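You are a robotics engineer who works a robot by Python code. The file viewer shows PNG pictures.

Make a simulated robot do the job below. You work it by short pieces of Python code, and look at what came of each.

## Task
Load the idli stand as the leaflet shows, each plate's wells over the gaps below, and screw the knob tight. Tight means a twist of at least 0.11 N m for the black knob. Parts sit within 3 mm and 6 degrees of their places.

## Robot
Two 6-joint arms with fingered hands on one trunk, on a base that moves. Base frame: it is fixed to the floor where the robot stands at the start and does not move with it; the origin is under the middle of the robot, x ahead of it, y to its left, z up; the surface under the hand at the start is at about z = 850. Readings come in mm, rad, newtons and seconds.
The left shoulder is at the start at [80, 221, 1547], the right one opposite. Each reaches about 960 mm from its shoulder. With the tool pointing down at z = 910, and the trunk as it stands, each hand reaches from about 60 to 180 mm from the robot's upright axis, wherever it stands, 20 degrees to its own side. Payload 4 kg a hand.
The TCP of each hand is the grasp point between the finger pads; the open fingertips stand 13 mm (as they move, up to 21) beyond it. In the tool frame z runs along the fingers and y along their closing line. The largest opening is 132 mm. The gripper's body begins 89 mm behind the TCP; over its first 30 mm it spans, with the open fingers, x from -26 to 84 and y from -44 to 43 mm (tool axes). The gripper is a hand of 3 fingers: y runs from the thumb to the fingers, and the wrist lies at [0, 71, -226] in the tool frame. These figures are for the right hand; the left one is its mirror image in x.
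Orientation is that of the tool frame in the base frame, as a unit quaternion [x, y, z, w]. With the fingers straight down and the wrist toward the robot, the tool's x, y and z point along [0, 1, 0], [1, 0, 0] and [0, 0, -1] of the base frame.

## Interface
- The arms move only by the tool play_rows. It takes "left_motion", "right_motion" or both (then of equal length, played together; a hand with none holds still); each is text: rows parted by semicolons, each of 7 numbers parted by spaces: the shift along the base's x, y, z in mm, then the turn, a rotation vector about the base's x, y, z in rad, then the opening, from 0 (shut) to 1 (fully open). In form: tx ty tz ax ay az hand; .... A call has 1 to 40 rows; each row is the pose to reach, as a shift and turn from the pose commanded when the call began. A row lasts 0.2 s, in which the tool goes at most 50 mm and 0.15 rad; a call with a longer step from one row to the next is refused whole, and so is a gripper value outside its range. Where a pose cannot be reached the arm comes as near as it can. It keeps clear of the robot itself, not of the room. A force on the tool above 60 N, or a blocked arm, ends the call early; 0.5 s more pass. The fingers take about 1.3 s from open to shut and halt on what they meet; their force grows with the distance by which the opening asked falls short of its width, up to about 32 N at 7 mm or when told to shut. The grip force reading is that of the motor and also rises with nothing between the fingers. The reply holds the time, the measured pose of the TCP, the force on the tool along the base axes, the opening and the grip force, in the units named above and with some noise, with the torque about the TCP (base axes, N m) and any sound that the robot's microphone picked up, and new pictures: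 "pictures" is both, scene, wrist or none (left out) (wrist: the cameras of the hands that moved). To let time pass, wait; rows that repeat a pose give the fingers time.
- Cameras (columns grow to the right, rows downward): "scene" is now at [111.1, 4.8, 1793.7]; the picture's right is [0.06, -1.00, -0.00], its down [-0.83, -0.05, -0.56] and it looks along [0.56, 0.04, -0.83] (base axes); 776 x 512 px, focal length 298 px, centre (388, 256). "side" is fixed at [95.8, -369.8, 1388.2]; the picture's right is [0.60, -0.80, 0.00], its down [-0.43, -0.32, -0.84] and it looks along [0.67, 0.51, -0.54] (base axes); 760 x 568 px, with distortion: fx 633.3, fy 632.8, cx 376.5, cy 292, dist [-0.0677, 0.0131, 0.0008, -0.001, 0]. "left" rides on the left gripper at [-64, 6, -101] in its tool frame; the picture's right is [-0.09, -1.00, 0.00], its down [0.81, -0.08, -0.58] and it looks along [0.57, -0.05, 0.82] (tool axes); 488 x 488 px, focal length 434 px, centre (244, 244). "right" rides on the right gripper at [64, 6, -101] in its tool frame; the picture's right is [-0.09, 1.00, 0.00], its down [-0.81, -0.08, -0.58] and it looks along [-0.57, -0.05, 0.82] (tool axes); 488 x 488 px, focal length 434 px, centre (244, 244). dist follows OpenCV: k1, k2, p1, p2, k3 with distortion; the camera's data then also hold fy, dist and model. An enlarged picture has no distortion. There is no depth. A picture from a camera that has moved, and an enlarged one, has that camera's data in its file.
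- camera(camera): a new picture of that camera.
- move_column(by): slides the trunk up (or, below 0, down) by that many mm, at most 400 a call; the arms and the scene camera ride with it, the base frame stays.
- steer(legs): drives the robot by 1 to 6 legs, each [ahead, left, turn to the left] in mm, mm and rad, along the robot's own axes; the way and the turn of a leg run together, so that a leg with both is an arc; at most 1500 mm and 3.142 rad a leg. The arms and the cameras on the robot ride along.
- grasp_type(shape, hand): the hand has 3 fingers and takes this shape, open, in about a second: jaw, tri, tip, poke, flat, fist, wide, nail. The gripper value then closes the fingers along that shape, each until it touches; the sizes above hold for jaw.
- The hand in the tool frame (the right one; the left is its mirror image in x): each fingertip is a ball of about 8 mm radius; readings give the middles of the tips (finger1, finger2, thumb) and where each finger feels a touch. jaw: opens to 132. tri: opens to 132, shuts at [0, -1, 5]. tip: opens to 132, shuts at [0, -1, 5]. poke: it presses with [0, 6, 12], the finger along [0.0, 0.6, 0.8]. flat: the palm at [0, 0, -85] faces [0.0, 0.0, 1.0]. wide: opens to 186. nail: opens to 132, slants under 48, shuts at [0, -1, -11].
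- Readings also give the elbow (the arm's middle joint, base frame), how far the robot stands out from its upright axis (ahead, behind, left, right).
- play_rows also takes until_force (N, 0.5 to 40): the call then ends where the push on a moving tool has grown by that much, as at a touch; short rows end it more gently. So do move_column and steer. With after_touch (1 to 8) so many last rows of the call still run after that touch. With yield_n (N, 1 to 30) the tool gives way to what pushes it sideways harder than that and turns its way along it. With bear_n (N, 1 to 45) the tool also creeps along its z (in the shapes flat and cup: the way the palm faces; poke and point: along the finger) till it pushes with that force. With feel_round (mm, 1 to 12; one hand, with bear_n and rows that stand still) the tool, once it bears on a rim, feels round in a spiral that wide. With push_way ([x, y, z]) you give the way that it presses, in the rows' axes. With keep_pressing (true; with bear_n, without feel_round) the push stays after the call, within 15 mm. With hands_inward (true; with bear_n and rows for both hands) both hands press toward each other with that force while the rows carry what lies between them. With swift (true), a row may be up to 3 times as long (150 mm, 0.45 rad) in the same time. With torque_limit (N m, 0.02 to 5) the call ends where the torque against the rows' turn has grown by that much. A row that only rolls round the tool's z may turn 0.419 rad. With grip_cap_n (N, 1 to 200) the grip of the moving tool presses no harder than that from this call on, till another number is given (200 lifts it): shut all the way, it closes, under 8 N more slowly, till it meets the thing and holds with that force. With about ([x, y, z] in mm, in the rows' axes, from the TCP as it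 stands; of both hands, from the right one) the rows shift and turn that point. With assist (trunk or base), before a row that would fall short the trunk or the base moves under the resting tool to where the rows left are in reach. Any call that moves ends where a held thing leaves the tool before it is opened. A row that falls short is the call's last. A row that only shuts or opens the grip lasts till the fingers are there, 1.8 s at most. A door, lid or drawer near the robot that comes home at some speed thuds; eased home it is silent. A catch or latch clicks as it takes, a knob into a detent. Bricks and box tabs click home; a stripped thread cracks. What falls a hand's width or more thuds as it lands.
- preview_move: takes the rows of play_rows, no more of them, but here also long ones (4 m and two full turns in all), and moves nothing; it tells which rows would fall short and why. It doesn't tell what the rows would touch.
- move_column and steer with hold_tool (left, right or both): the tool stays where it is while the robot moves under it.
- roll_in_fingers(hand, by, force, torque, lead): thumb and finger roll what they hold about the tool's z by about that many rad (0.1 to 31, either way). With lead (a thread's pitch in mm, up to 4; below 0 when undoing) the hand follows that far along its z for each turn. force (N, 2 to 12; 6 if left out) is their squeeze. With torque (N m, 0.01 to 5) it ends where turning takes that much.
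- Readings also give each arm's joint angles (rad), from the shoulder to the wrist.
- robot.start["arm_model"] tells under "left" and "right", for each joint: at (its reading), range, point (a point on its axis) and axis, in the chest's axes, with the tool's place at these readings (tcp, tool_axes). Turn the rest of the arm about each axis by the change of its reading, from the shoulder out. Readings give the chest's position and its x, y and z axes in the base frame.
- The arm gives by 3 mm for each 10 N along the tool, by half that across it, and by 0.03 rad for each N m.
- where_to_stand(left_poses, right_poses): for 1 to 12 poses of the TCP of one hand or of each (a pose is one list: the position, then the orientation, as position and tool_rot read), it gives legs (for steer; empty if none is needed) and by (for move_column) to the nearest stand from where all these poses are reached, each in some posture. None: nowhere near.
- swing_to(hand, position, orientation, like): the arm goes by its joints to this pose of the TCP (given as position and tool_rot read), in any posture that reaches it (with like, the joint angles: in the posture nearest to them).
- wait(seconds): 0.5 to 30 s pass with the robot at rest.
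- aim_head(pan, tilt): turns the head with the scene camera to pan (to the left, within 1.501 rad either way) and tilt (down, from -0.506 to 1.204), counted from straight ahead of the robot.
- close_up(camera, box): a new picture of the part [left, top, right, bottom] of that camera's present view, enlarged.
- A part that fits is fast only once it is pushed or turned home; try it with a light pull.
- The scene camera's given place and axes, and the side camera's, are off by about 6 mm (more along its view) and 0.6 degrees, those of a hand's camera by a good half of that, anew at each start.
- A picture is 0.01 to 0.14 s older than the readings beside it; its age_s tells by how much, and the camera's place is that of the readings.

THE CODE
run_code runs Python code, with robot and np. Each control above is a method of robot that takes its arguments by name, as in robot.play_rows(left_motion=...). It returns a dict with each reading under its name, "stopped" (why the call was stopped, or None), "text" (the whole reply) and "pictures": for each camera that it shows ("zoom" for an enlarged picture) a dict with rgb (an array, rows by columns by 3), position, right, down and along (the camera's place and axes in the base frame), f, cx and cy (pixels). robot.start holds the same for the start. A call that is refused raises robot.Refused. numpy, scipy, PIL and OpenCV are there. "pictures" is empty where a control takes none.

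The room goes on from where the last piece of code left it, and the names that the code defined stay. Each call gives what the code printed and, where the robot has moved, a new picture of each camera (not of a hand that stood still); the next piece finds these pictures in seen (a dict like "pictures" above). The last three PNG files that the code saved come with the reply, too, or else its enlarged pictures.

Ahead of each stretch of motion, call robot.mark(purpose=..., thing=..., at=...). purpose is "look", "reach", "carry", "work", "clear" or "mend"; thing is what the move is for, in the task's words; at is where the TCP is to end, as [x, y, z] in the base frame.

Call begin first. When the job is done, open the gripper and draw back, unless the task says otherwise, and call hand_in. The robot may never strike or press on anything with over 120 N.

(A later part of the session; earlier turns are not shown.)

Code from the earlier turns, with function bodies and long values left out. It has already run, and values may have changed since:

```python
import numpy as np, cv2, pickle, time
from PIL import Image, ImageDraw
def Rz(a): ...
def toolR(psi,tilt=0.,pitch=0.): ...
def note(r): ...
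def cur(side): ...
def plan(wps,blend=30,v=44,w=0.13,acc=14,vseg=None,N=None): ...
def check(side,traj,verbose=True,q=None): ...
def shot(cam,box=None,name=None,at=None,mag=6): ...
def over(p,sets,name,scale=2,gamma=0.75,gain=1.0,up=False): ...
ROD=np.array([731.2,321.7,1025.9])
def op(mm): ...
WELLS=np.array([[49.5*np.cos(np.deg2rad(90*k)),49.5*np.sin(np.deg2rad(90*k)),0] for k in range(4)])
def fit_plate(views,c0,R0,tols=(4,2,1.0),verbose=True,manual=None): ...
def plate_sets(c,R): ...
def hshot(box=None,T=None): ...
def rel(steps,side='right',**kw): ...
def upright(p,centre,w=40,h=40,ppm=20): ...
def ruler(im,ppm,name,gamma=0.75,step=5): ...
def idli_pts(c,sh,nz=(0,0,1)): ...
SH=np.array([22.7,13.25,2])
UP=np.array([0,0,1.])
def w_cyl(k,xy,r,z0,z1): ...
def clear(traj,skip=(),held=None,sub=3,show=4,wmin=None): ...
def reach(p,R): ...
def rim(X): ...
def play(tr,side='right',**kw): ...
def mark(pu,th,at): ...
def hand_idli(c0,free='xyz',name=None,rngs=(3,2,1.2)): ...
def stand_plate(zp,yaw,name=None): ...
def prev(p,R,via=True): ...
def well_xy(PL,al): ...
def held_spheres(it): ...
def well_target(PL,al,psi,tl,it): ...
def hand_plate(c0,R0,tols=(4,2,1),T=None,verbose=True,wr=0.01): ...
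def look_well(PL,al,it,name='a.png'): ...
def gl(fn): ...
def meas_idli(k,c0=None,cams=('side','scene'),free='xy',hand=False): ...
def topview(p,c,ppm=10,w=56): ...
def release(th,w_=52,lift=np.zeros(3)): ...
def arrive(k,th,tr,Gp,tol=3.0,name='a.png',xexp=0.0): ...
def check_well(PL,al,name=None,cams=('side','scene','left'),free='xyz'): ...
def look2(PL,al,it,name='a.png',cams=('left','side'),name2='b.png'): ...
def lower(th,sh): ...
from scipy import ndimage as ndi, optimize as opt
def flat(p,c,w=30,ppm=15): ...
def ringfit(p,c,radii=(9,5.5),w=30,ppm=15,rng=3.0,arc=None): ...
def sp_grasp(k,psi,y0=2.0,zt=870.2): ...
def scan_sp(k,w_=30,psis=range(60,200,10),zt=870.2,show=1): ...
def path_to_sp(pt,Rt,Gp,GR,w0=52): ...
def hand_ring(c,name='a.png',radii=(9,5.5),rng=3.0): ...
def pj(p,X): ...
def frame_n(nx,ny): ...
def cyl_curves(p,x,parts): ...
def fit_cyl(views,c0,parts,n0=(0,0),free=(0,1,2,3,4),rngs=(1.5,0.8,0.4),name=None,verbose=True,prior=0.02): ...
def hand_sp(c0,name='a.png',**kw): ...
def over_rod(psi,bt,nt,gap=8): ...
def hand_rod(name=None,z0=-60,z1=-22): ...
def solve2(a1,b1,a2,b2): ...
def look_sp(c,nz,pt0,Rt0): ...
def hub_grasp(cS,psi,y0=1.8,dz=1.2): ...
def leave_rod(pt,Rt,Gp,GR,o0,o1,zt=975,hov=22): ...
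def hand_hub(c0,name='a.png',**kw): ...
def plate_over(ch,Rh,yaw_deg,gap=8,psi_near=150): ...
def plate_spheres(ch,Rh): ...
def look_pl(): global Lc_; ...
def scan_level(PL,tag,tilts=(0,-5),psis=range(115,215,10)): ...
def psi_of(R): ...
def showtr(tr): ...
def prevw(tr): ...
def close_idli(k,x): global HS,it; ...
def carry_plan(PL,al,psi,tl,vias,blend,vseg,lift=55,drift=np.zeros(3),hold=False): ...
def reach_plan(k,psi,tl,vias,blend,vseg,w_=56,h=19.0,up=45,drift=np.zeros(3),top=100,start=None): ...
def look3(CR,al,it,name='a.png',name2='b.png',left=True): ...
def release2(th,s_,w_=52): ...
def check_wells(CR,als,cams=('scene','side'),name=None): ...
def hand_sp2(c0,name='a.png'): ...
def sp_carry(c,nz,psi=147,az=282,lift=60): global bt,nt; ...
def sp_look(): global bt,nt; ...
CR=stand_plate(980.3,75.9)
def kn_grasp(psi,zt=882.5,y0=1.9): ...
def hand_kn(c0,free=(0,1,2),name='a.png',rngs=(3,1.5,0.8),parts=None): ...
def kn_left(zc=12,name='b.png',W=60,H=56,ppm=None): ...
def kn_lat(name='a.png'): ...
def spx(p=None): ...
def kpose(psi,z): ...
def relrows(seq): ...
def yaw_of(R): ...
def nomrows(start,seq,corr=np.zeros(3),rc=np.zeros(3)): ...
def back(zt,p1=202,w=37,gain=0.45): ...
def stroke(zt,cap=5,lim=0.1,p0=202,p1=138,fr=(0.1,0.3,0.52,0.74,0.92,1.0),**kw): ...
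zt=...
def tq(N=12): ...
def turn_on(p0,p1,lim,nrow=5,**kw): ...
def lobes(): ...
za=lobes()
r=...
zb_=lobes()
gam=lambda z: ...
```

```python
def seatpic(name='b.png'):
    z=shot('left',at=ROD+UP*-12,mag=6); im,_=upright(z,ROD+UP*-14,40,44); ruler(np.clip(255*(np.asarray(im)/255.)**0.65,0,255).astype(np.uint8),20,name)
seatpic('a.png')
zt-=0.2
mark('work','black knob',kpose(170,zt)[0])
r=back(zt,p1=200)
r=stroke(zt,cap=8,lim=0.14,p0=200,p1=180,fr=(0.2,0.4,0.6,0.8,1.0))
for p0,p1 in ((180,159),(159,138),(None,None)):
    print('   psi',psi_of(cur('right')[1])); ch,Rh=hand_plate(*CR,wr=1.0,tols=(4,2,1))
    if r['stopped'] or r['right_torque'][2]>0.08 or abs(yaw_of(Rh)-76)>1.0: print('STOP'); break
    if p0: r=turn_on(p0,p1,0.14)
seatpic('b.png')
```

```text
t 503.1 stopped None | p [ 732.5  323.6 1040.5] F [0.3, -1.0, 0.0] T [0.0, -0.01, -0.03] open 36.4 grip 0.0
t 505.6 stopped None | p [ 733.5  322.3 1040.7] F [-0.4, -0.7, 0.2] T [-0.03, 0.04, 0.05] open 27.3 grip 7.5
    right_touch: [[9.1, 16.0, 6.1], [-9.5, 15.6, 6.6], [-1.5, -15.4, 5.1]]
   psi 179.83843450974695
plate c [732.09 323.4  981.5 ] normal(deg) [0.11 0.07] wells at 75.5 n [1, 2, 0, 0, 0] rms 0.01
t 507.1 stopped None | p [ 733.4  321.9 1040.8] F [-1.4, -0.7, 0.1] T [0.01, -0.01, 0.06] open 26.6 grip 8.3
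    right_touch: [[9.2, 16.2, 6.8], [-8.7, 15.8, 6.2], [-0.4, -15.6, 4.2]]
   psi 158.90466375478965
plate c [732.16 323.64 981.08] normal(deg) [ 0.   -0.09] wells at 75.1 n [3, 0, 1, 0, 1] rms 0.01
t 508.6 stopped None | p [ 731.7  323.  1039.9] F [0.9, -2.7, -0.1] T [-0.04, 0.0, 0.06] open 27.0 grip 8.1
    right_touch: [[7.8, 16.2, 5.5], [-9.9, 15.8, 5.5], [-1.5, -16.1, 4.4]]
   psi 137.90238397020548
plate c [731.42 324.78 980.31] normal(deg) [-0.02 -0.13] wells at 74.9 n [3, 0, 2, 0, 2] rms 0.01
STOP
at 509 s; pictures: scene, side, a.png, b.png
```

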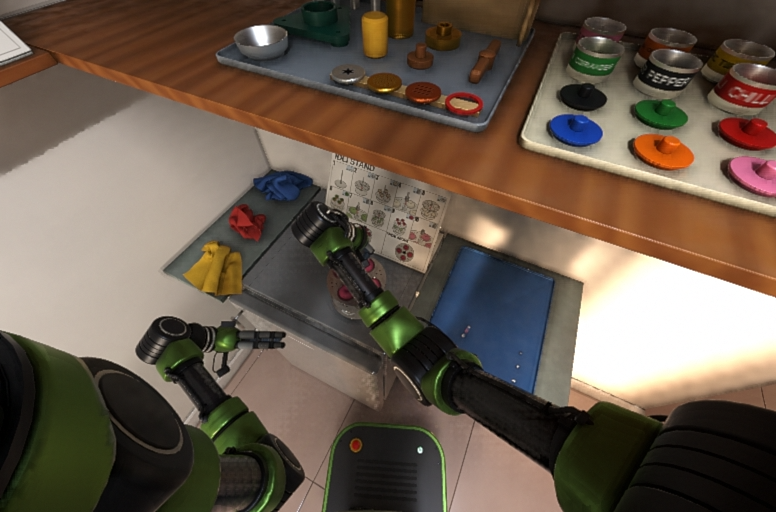

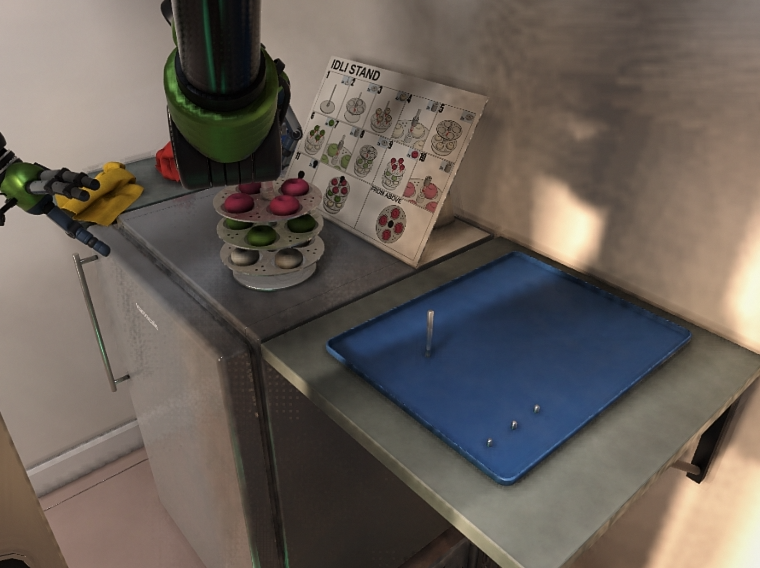

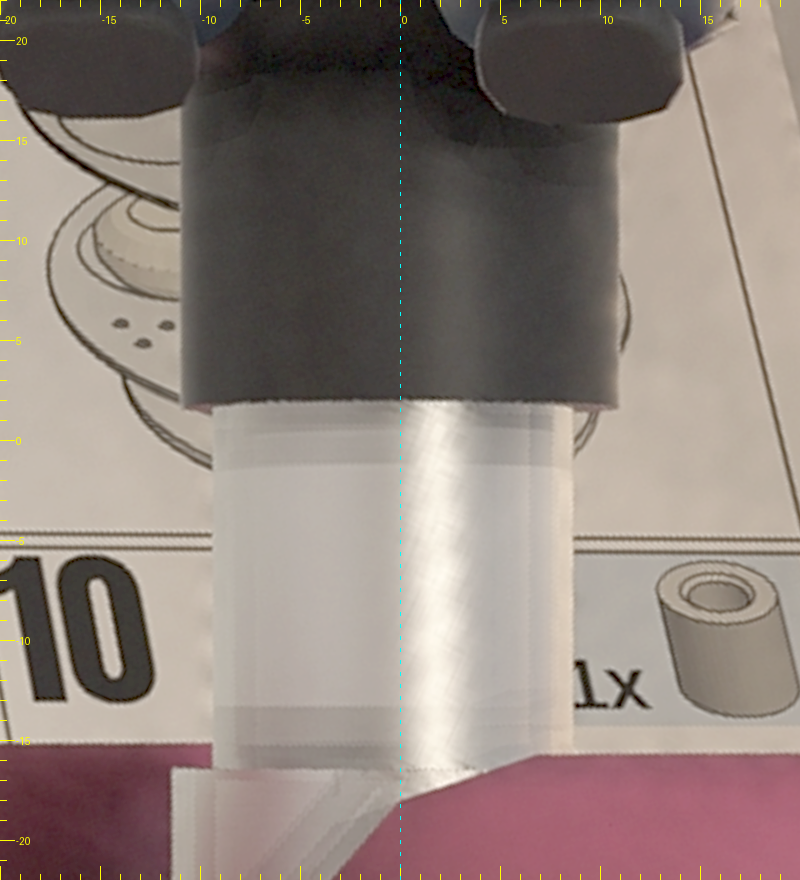

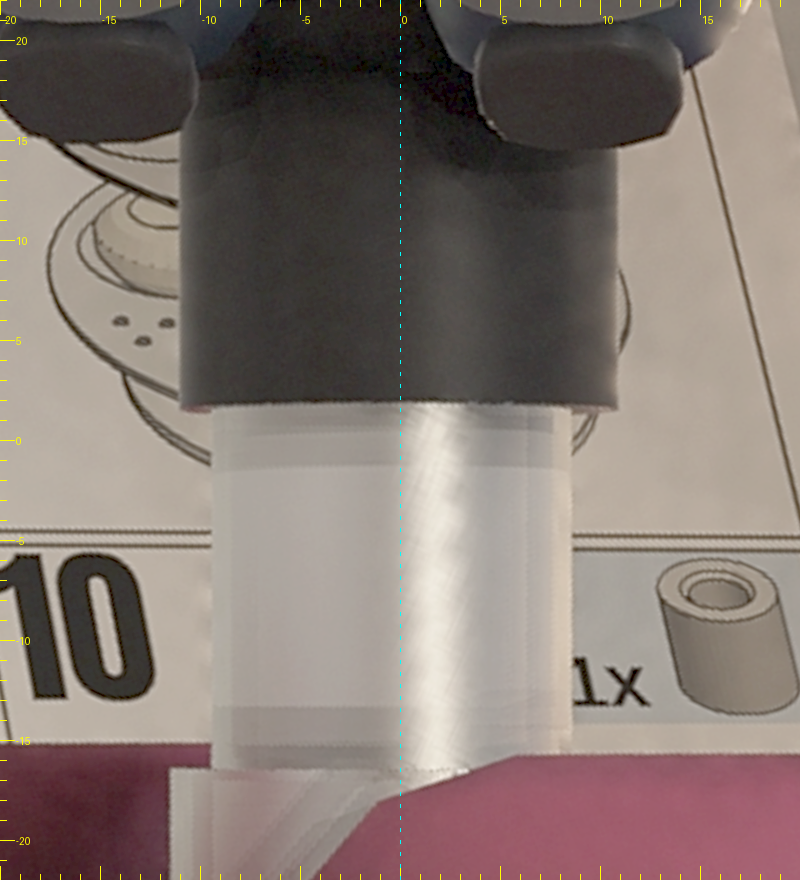

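```python
def all_plates(cams=('side','scene'),ys=(74.55,30.3,75.5)):
    out=[]
    for zp,y in zip((888.3,934.4,980.3),ys):
        c0=np.r_[ROD[:2],zp]; vs=[shot(cm,at=c0,mag=6) for cm in cams]
        try:
            c,R=fit_plate(vs,c0,Rz(np.deg2rad(y)),tols=(5,2,1)); out.append((c,R))
        except Exception as e: print('fail',zp,e); out.append(None)
    return out
PP=all_plates()
z=shot('side',at=np.r_[ROD[:2],925],mag=4.5)
over(z,sum([plate_sets(*p) for p in PP if p],[]),'a.png',1.5)
z=shot('left'); Image.fromarray(gam(z)).resize((976,976)).save('b.png')
```

```text
plate c [731.11 322.27 888.43] normal(deg) [0.02 0.05] wells at 74.4 n [7, 0] rms 0.02
plate c [730.89 321.75 934.33] normal(deg) [0.04 0.07] wells at 30.3 n [7, 1] rms 0.09
plate c [731.54 322.38 980.13] normal(deg) [0.07 0.07] wells at 74.8 n [11, 6] rms 0.07
at 509 s; pictures: a.png, b.png
```

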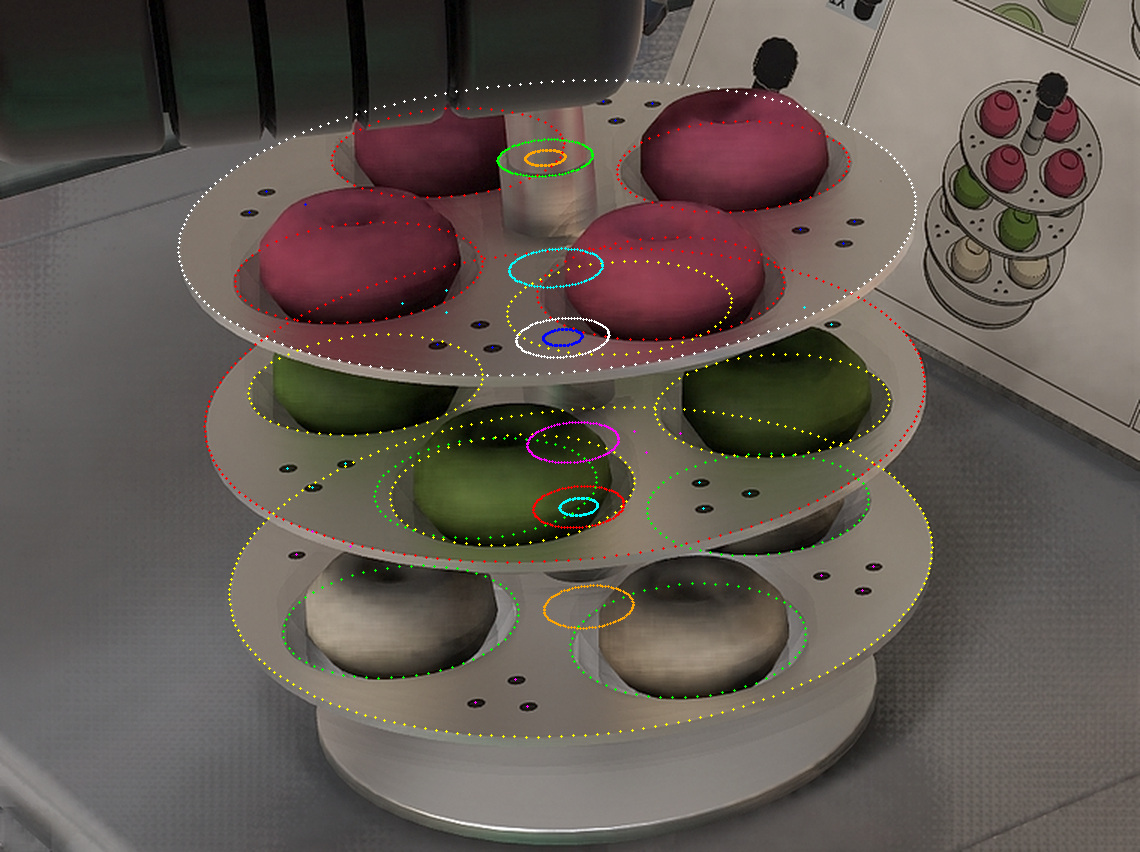

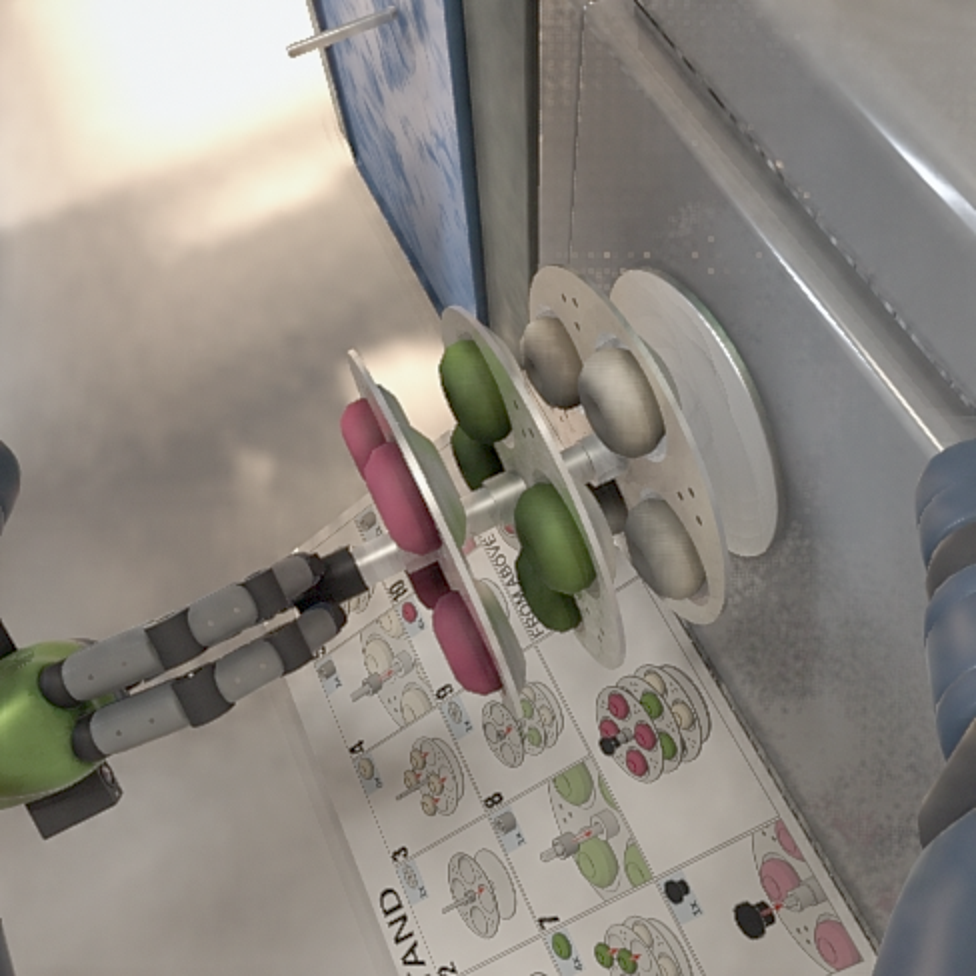

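```python
zt-=0.2
mark('work','black knob',kpose(170,zt)[0])
r=back(zt,p1=200)
r=stroke(zt,cap=9,lim=0.17,p0=200,p1=180,fr=(0.2,0.4,0.6,0.8,1.0))
for p0,p1 in ((180,159),(159,138),(None,None)):
    print('   psi',psi_of(cur('right')[1])); ch,Rh=hand_plate(CR[0],Rz(np.deg2rad(74.5)),wr=1.0,tols=(4,2,1))
    if r['stopped'] or r['right_torque'][2]>0.14 or yaw_of(Rh)<73.0: print('STOP'); break
    if p0: r=turn_on(p0,p1,max(0.05,0.18-max(r['right_torque'][2],0.06)))
print(r['text'][-160:])
```

```text
t 510.9 stopped None | p [ 732.7  323.2 1040.3] F [-0.6, -0.5, -0.7] T [-0.01, -0.04, -0.03] open 36.2 grip 0.0
t 513.5 stopped None | p [ 733.4  321.  1039.5] F [-1.2, -2.4, 0.0] T [-0.04, 0.0, 0.14] open 24.8 grip 9.0
    right_touch: [[9.2, 15.9, 6.2], [-9.3, 17.3, 6.0], [-1.0, -13.9, 5.2]]
   psi 180.32433259883686
plate c [731.02 322.89 979.35] normal(deg) [0.05 0.02] wells at 74.3 n [1, 3, 0, 0, 0] rms 0.01
t 515.3 stopped stopped in row 5 (right hand): the torque grew by the amount asked; the commanded pose is now the measured one | p [ 732.9  320.6 1039.5] F [-0.3, -1.8, -0.3] T [-0.02, 0.03, 0.11] open 24.5 grip 8.7
    right_touch: [[8.4, 16.0, 6.2], [-8.8, 16.5, 6.8], [-1.2, -13.3, 5.0]]
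   psi 161.03554466256693
plate c [730.99 323.02 979.58] normal(deg) [-0.01 -0.05] wells at 74.4 n [3, 0, 1, 0, 1] rms 0.02
STOP
]]
head pan, tilt: [0.063, 0.976]
stops so far: 1
stopped in row 5 (right hand): the torque grew by the amount asked; the commanded pose is now the measured one
at 515 s; pictures: scene, right, side, 1663_zoom.png, 1664_zoom.png, 1665_zoom.png
```

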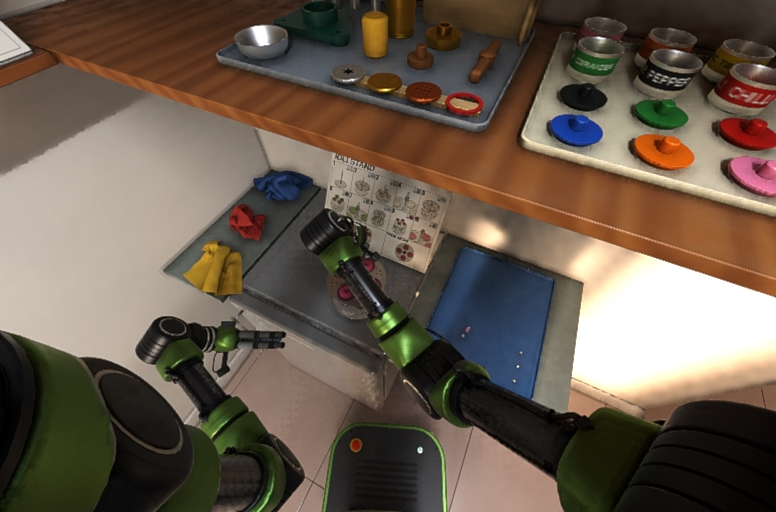

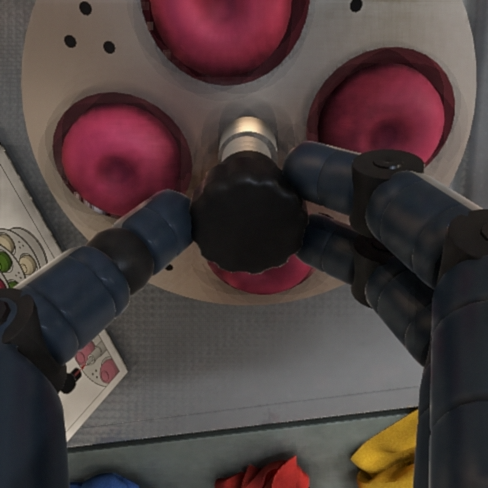

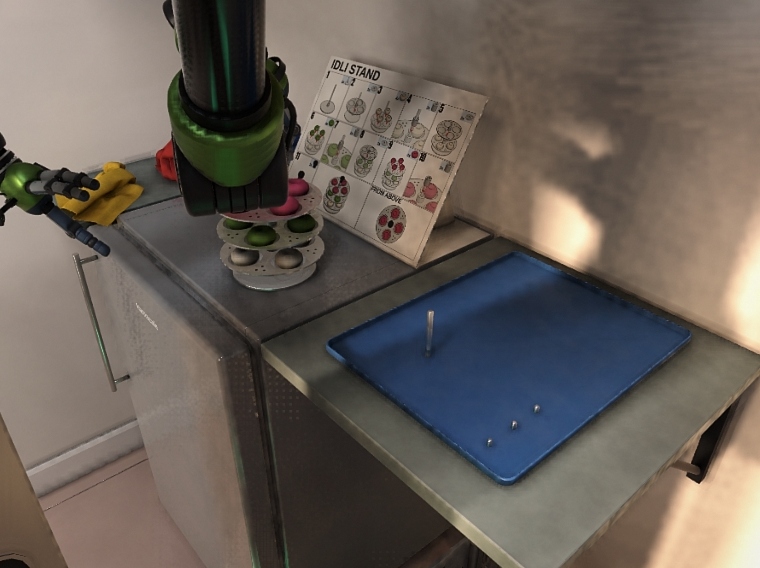

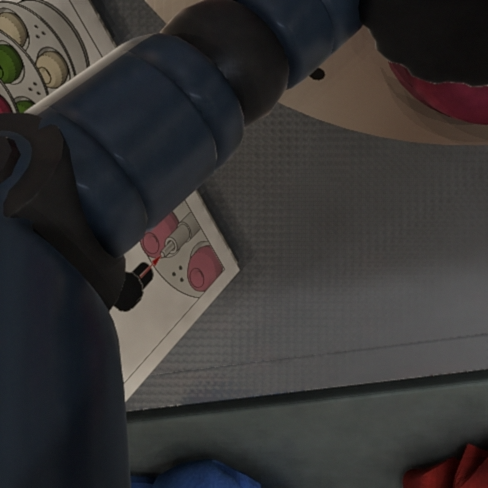

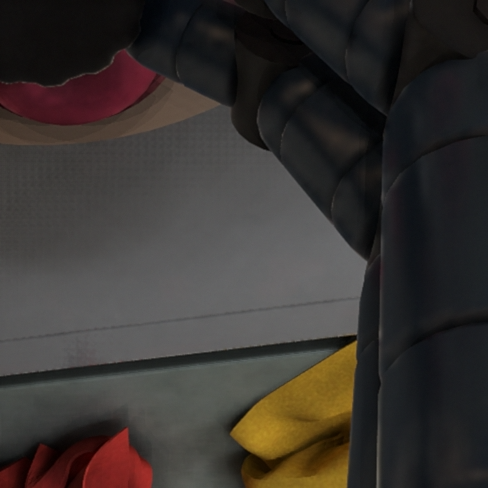

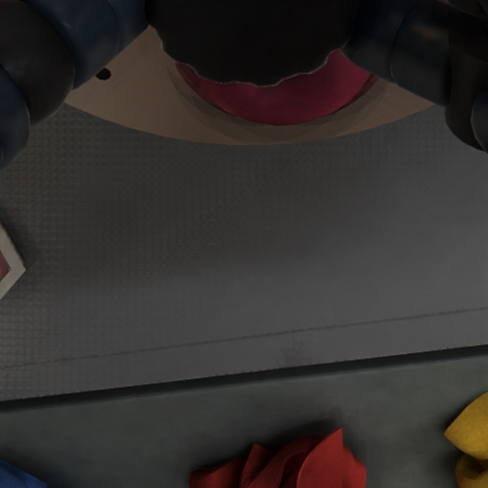

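```python
za=lobes()
mark('work','black knob',cur('right')[0])
r=turn_on(161,151,0.11,nrow=4)
A=[r['right_torque'][2]]
for i in range(4):
    q=note(robot.wait(seconds=0.5)); A.append(q['right_torque'][2])
print(A,np.mean(A),q['right_wrist_force'],q.get('right_mean force'),psi_of(cur('right')[1])); print([k for k in q if 'sound' in k.lower() or 'heard' in k.lower()], q['text'][-120:])
zb_=lobes(); Image.fromarray(np.hstack([gam(za),gam(zb_)])).save('a.png')
PP=all_plates(ys=(74.4,30.3,74.2))
```

```text
t 516.8 stopped stopped in row 4 (right hand): the torque grew by the amount asked; the commanded pose is now the measured one | p [ 732.7  321.  1040. ] F [0.0, -1.8, -0.6] T [0.01, -0.03, 0.16] open 24.2 grip 9.3
    right_touch: [[9.7, 15.6, 5.9], [-9.0, 16.9, 5.9], [-0.5, -14.5, 5.0]]
[0.16, 0.13, 0.13, 0.14, 0.11] 0.134 [-0.7, -1.4, 0.7] [-0.6, -1.28, 0.08] 153.344226747697
[] 862, 0.1653, -0.0017], [-0.1653, 0.9862, -0.0012], [0.0015, 0.0015, 1.0]]
head pan, tilt: [0.063, 0.976]
stops so far: 1
plate c [731.33 322.57 888.24] normal(deg) [0.03 0.03] wells at 74.3 n [7, 1] rms 0.02
plate c [731.1  322.01 934.17] normal(deg) [0.05 0.03] wells at 30.0 n [7, 2] rms 0.08
plate c [731.48 322.42 980.15] normal(deg) [ 0.05 -0.02] wells at 73.9 n [6, 6] rms 0.03
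at 519 s; pictures: scene, right, side, a.png
```

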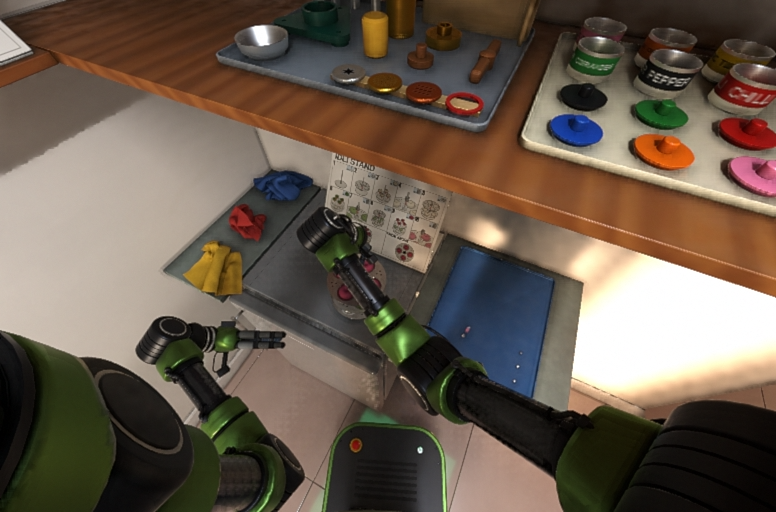

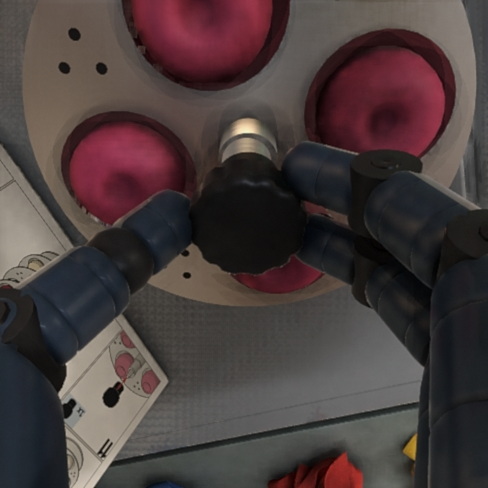

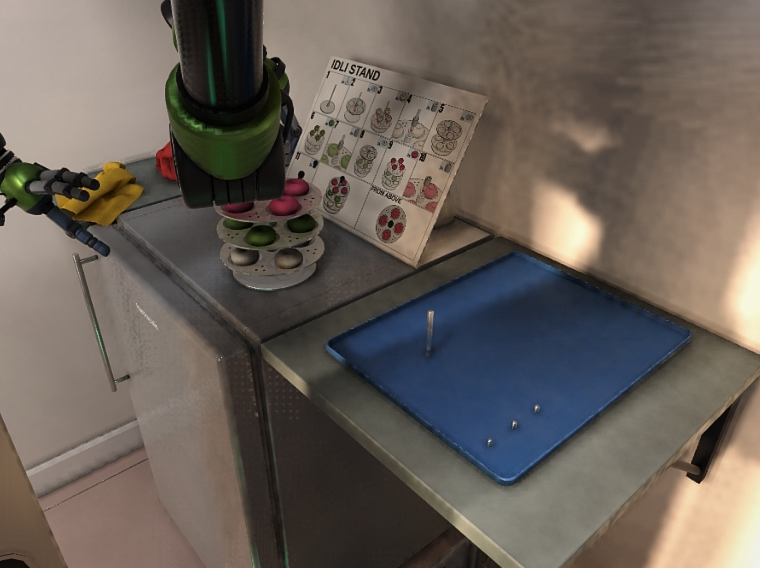

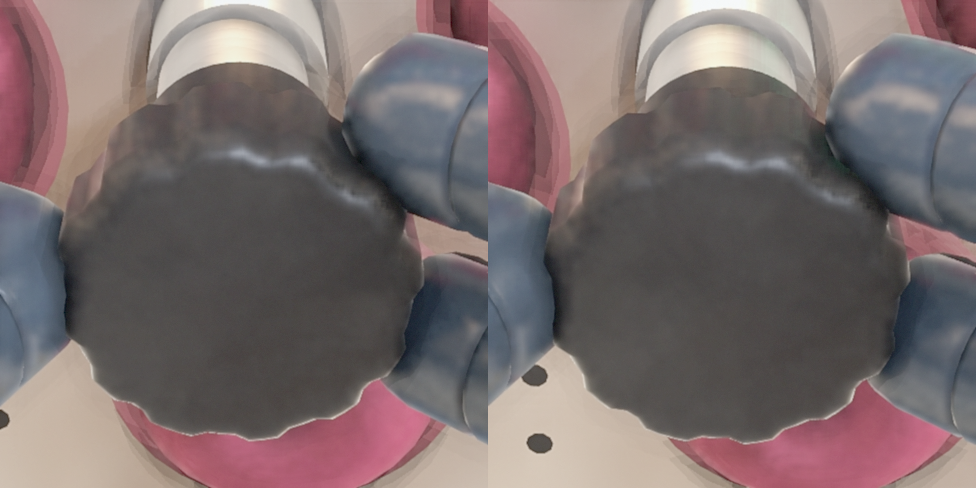

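```python
za=lobes()
r=turn_on(153,142,0.15,nrow=4,grip_cap_n=10)
A=[r['right_torque'][2]]
for i in range(2):
    q=note(robot.wait(seconds=0.5)); A.append(q['right_torque'][2])
print(A,np.mean(A),q.get('right_mean force'),psi_of(cur('right')[1])); print(r['text'][-160:])
zb_=lobes(); Image.fromarray(np.hstack([gam(za),gam(zb_)])).save('a.png')
PP=all_plates(ys=(74.3,30.0,73.8)); seatpic('b.png')
```

```text
t 520.4 stopped None | p [ 731.3  319.1 1040.5] F [-1.5, -1.3, 2.5] T [-0.01, 0.02, 0.25] open 24.6 grip 10.6
    right_touch: [[8.2, 14.3, 5.7], [-9.0, 17.3, 6.4], [0.4, -13.2, 4.5]]
[0.25, 0.27, 0.27] 0.26333333333333336 [-1.15, -0.96, 1.89] 142.72212862074284
[224.9, 114.8, 1489.9]
chest axes: [[0.9862, 0.1653, -0.0015], [-0.1653, 0.9862, -0.0011], [0.0012, 0.0014, 1.0]]
head pan, tilt: [0.063, 0.976]
stops so far: 1
plate c [731.11 322.37 888.42] normal(deg) [0.03 0.02] wells at 74.3 n [7, 0] rms 0.02
plate c [731.1  322.02 934.17] normal(deg) [0.07 0.04] wells at 30.0 n [7, 2] rms 0.09
plate c [731.58 322.48 980.08] normal(deg) [0.05 0.03] wells at 73.6 n [9, 6] rms 0.05
at 521 s; pictures: scene, right, side, a.png, b.png
```

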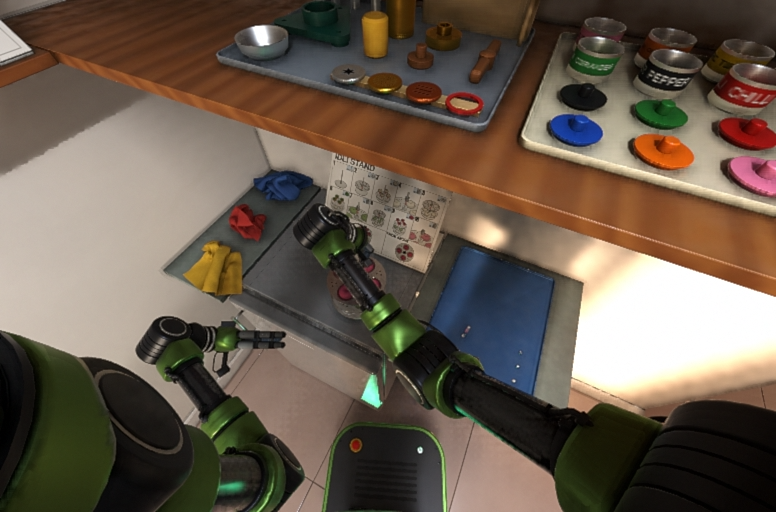

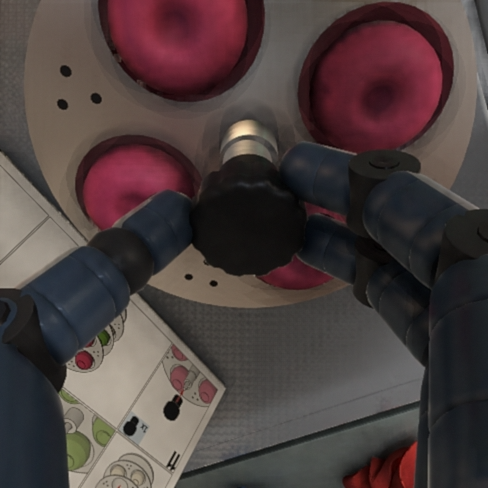

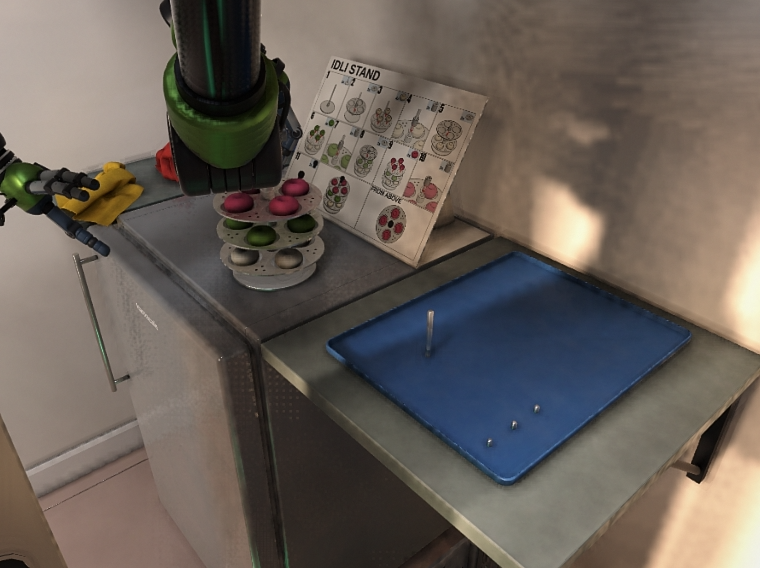

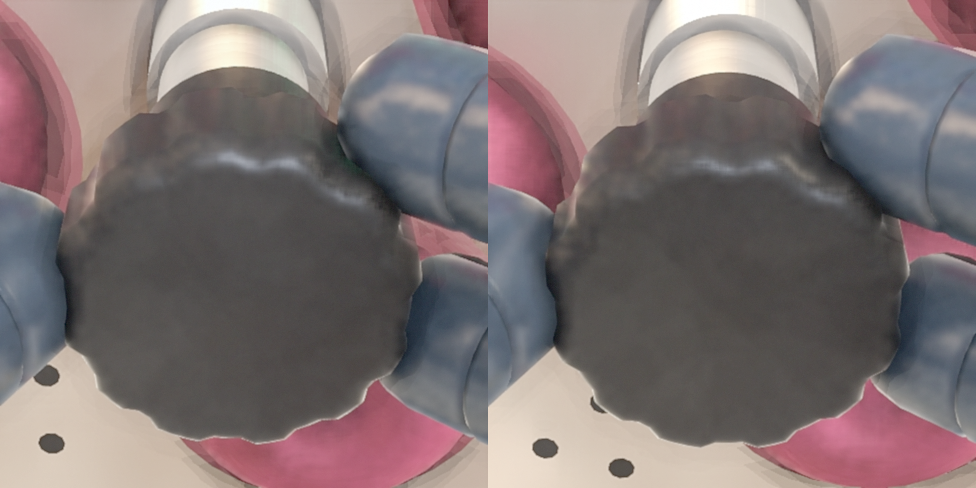

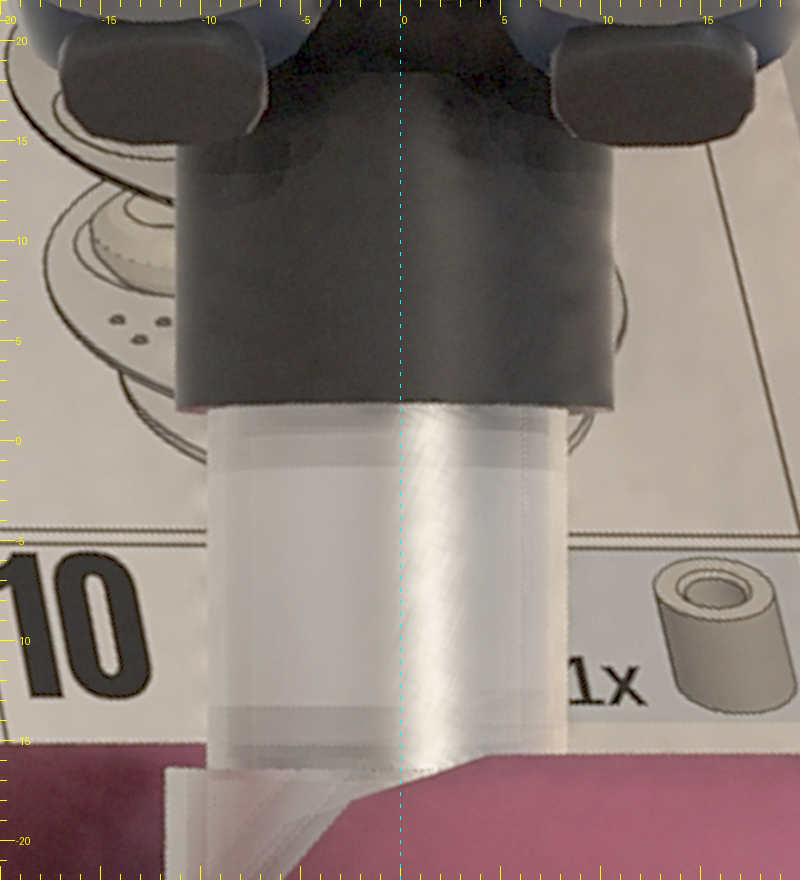

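```python
print([l for l in r['text'].split('\n')+q['text'].split('\n') if any(w in l.lower() for w in ('sound','crack','click','thud','heard'))])
w_cyl('knob',ROD[:2],17,1031,1043.5); w_cyl('knobneck',ROD[:2],11,1013,1031)
pt,Rt=cur('right'); End=np.array([735,40,1050.])
wps=[(pt,Rt,op(48)),(pt+UP*38,toolR(144),op(50)),(np.array([733,200,1078.]),toolR(138),op(60)),(End,toolR(118),op(70))]
tr=plan(wps,blend=[(14,24),(50,60)],vseg=[22,34,38],w=0.14)
clear(tr,skip=('floor','rod','S3'),show=4); check('right',tr); prevw(tr); showtr(tr)
```

```text
[]
   clear: knob-f2tip 7.1 @0.0; knobneck-f2tip 16.7 @0.0; I3a-f1nail 38.6 @0.0; I3b-thnail 39.6 @0.0
right 12 rows; max err 0.0 min margin 0.02 max dq 0.09 min elbow 1.35 end q [-0.32  0.18  0.    1.95 -0.78 -1.98 -1.95]
every row is in reach
[ 731.2   319.   1049.23] 143 49
[ 731.2   318.7  1067.47] 144 50
[ 731.38  307.34 1077.17] 143 51
[ 731.79  279.68 1078.33] 142 53
[ 732.3   246.27 1078.18] 140 56
[ 732.78  212.9  1076.75] 138 59
[ 733.26  178.44 1073.32] 135 61
[ 733.73  141.52 1067.77] 131 64
[ 734.19  104.74 1061.33] 126 66
[ 734.62   70.5  1055.34] 122 68
[ 734.89   48.59 1051.5 ] 119 70
[ 735.   40. 1050.] 118 70
at 521 s; pictures: scene, side
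```

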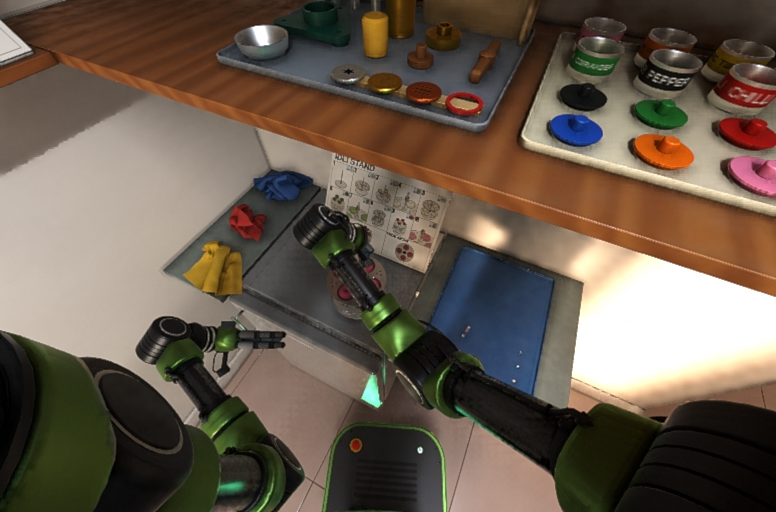

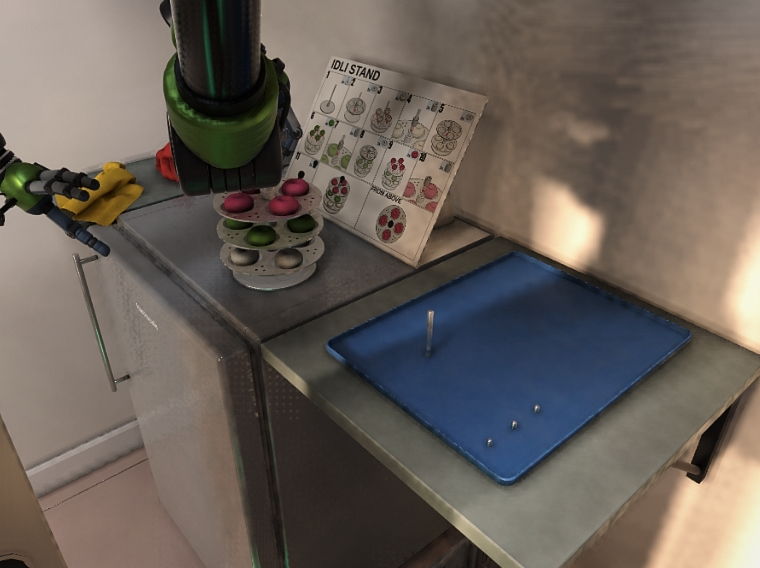

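```python
r=release('black knob',48)
pt,Rt=cur('right'); End=np.array([830,-40,1050.])
wps=[(pt,Rt,op(48)),(pt+UP*38,toolR(143),op(50)),(np.array([760,210,1078.]),toolR(141),op(60)),(End,toolR(132),op(75))]
tr=plan(wps,blend=[(14,24),(50,60)],vseg=[22,34,40],w=0.14)
clear(tr,skip=('floor','rod','S3'),show=4); o=check('right',tr)
mark('clear','black knob',End); r=play(tr)
PP=all_plates(ys=(74.3,30.0,73.6))
for (c_,R_),nm in zip(PP,('cream','green','red')):
    print(nm); y=yaw_of(R_)
    if nm=='red': check_wells((c_,R_),[y+90*k for k in range(4)])
z=shot('side',at=np.r_[ROD[:2],945],mag=3.6); Image.fromarray(gam(z)).save('a.png')
z=shot('scene',at=np.r_[ROD[:2],960],mag=6); Image.fromarray(gam(z)).save('b.png')
z=shot('left',at=np.r_[ROD[:2],950],mag=1.5); im,_=upright(z,np.r_[ROD[:2],950],40,40) if False else (None,None)
z=shot('left'); Image.fromarray(gam(z)).rotate(-115,Image.BICUBIC).resize((976,976)).save('c.png')
```

```text
t 522.5 stopped None | p [ 730.9  320.1 1040.9] F [-0.2, -0.6, 0.2] T [0.0, 0.0, 0.01] open 47.3 grip 0.0
    left_mean force: [0.2, 0.09, 0.13]
    right_mean force: [-0.41, -0.7, 1.15]
   clear: knob-thtip 8.1 @0.0; knobneck-f2tip 17.5 @0.0; I3a-f1nail 38.3 @0.0; I3b-thnail 39.3 @0.0
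right 15 rows; max err 0.0 min margin 0.11 max dq 0.08 min elbow 1.35 end q [-0.06  0.29  0.    1.79 -0.6  -1.67 -2.27]
right 15 rows; max err 0.0 min margin 0.11 max dq 0.08 min elbow 1.35 end q [-0.06  0.29  0.    1.79 -0.6  -1.67 -2.27]
t 526.0 stopped None | p [ 832.7  -40.4 1050.5] F [-0.1, -0.2, 0.4] T [0.0, -0.01, 0.0] open 74.2 grip 0.1
   off [ 2.7 -0.4  0.5] [5.6  2.15 1.6 ]
plate c [731.37 322.67 888.07] normal(deg) [ 0.17 -0.02] wells at 74.3 n [4, 2] rms 0.03
plate c [731.06 321.77 934.05] normal(deg) [0.31 0.58] wells at 29.7 n [3, 3] rms 0.11
plate c [731.54 322.45 980.2 ] normal(deg) [-0.04  0.05] wells at 74.0 n [5, 12] rms 0.04
cream
green
red
  well 74: off [ 0.21 -0.27  0.02] tilt [0.26 0.  ]
  well 164: off [ 0.16 -0.43  0.05] tilt [-0.17  0.3 ]
  well 254: off [ 0.88 -0.46 -0.02] tilt [-0.55  0.01]
  well 344: off [-1.29 -0.88  1.22] tilt [1.11 5.33]
at 526 s; pictures: scene, right, side, a.png, b.png, c.png
```

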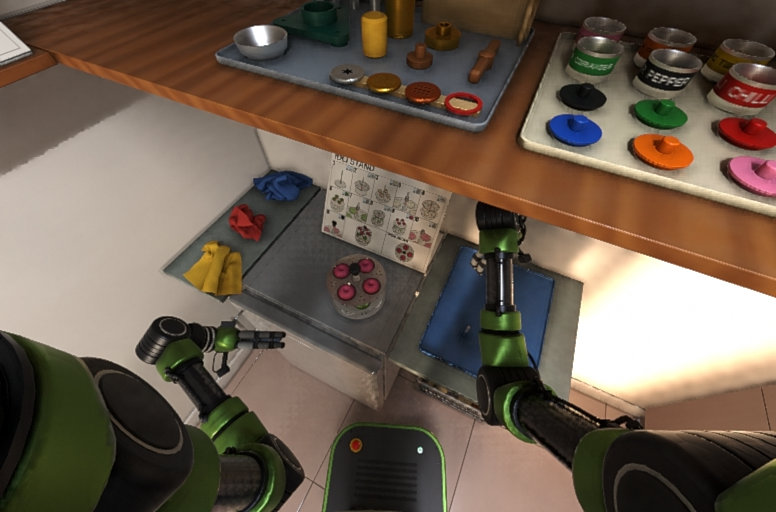

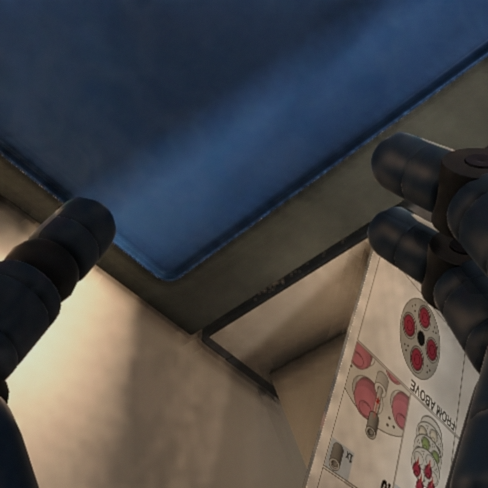

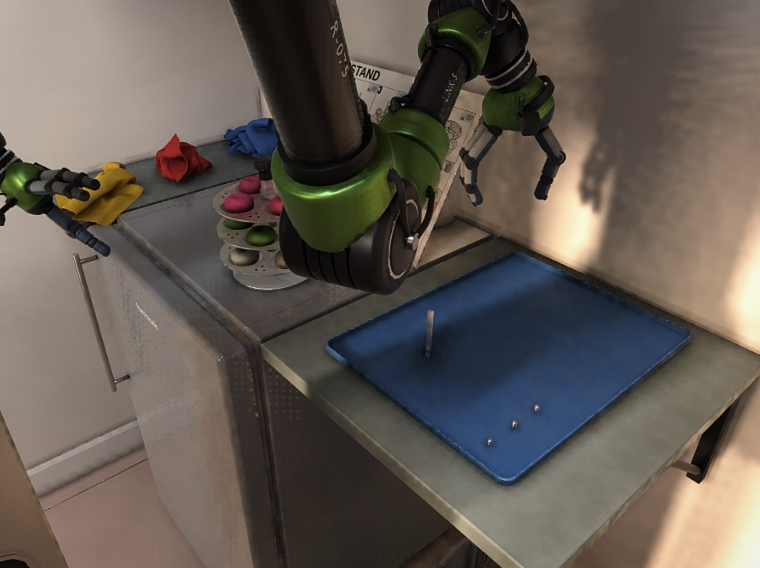

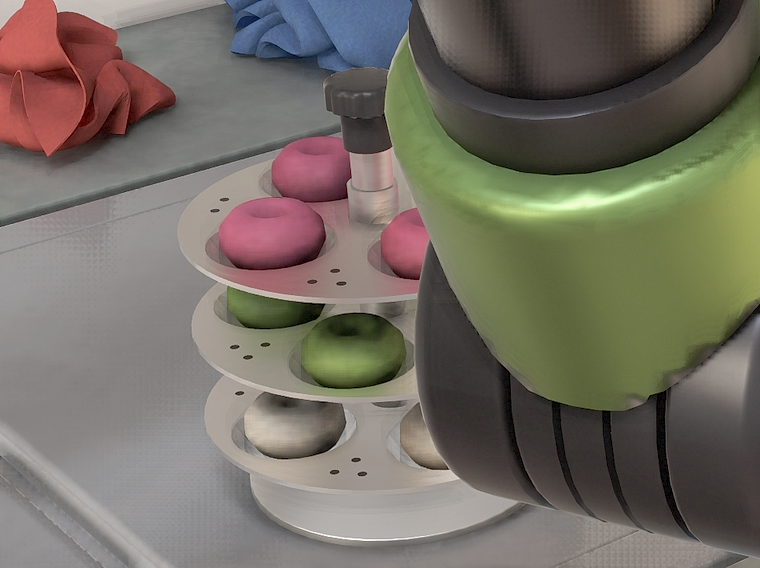

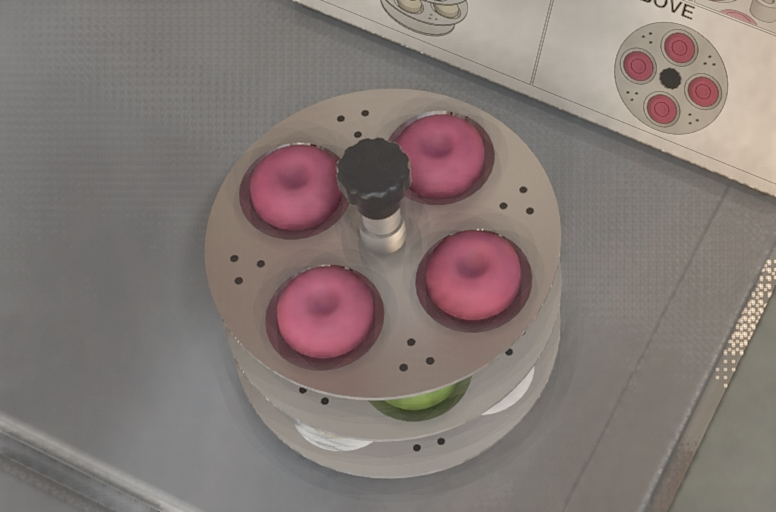

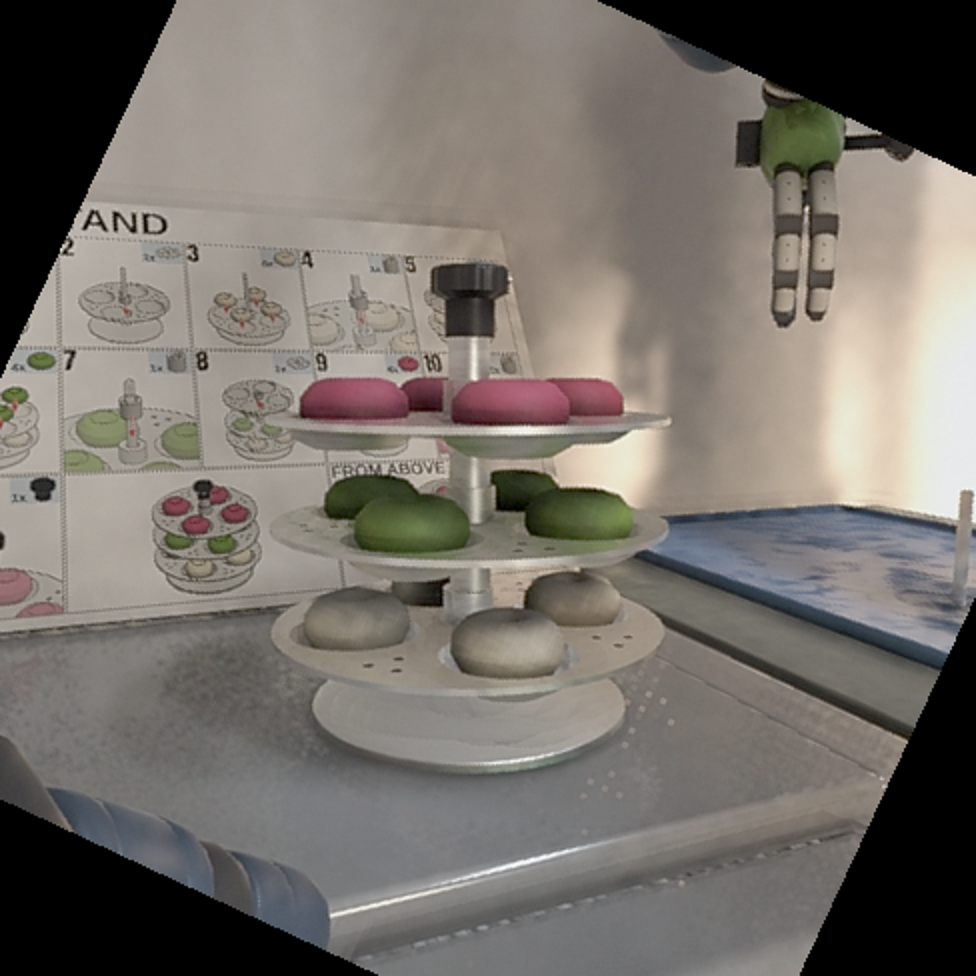

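```python
PLS=[(np.array([731.2,322.4,888.3]),Rz(np.deg2rad(74.3))),(np.array([731.1,322.0,934.2]),Rz(np.deg2rad(30.0))),(np.array([731.55,322.45,980.2]),Rz(np.deg2rad(73.8)))]
check_wells(PLS[2],[74,164,254,344],cams=('scene',))
z=shot('left',at=np.r_[ROD[:2],935],mag=1.6)
# align the left camera's view on the plates, then draw where ideal idlis would be
sets=[]
for c_,R_ in PLS:
    for k in range(4): sets.append(idli_pts(c_+R_@WELLS[k]+UP*2.6,SH)[::2])
over(z,sets,'a.png',2.2,up=True)
print('cream'); check_wells(PLS[0],[74,164,254],cams=('left',))
print('green'); check_wells(PLS[1],[120,210],cams=('left',))
```

```text
well 74: off [-0.1  -0.42  0.  ] tilt [0. 0.]
  well 164: off [ 0.13 -0.62  0.  ] tilt [0. 0.]
  well 254: off [ 1.07 -0.56  0.  ] tilt [0. 0.]
  well 344: off [-0.76 -0.81  0.  ] tilt [0. 0.]
cream
  well 74: off [ 0.92 -1.11  0.  ] tilt [0. 0.]
  well 164: off [ 0.83 -0.92  0.  ] tilt [0. 0.]
  well 254: off [ 0.5  -1.86  0.  ] tilt [0. 0.]
green
  well 120: off [ 2.18 -1.62  0.  ] tilt [0. 0.]
  well 210: off [ 0.79 -1.77  0.  ] tilt [0. 0.]
at 526 s; pictures: a.png
```

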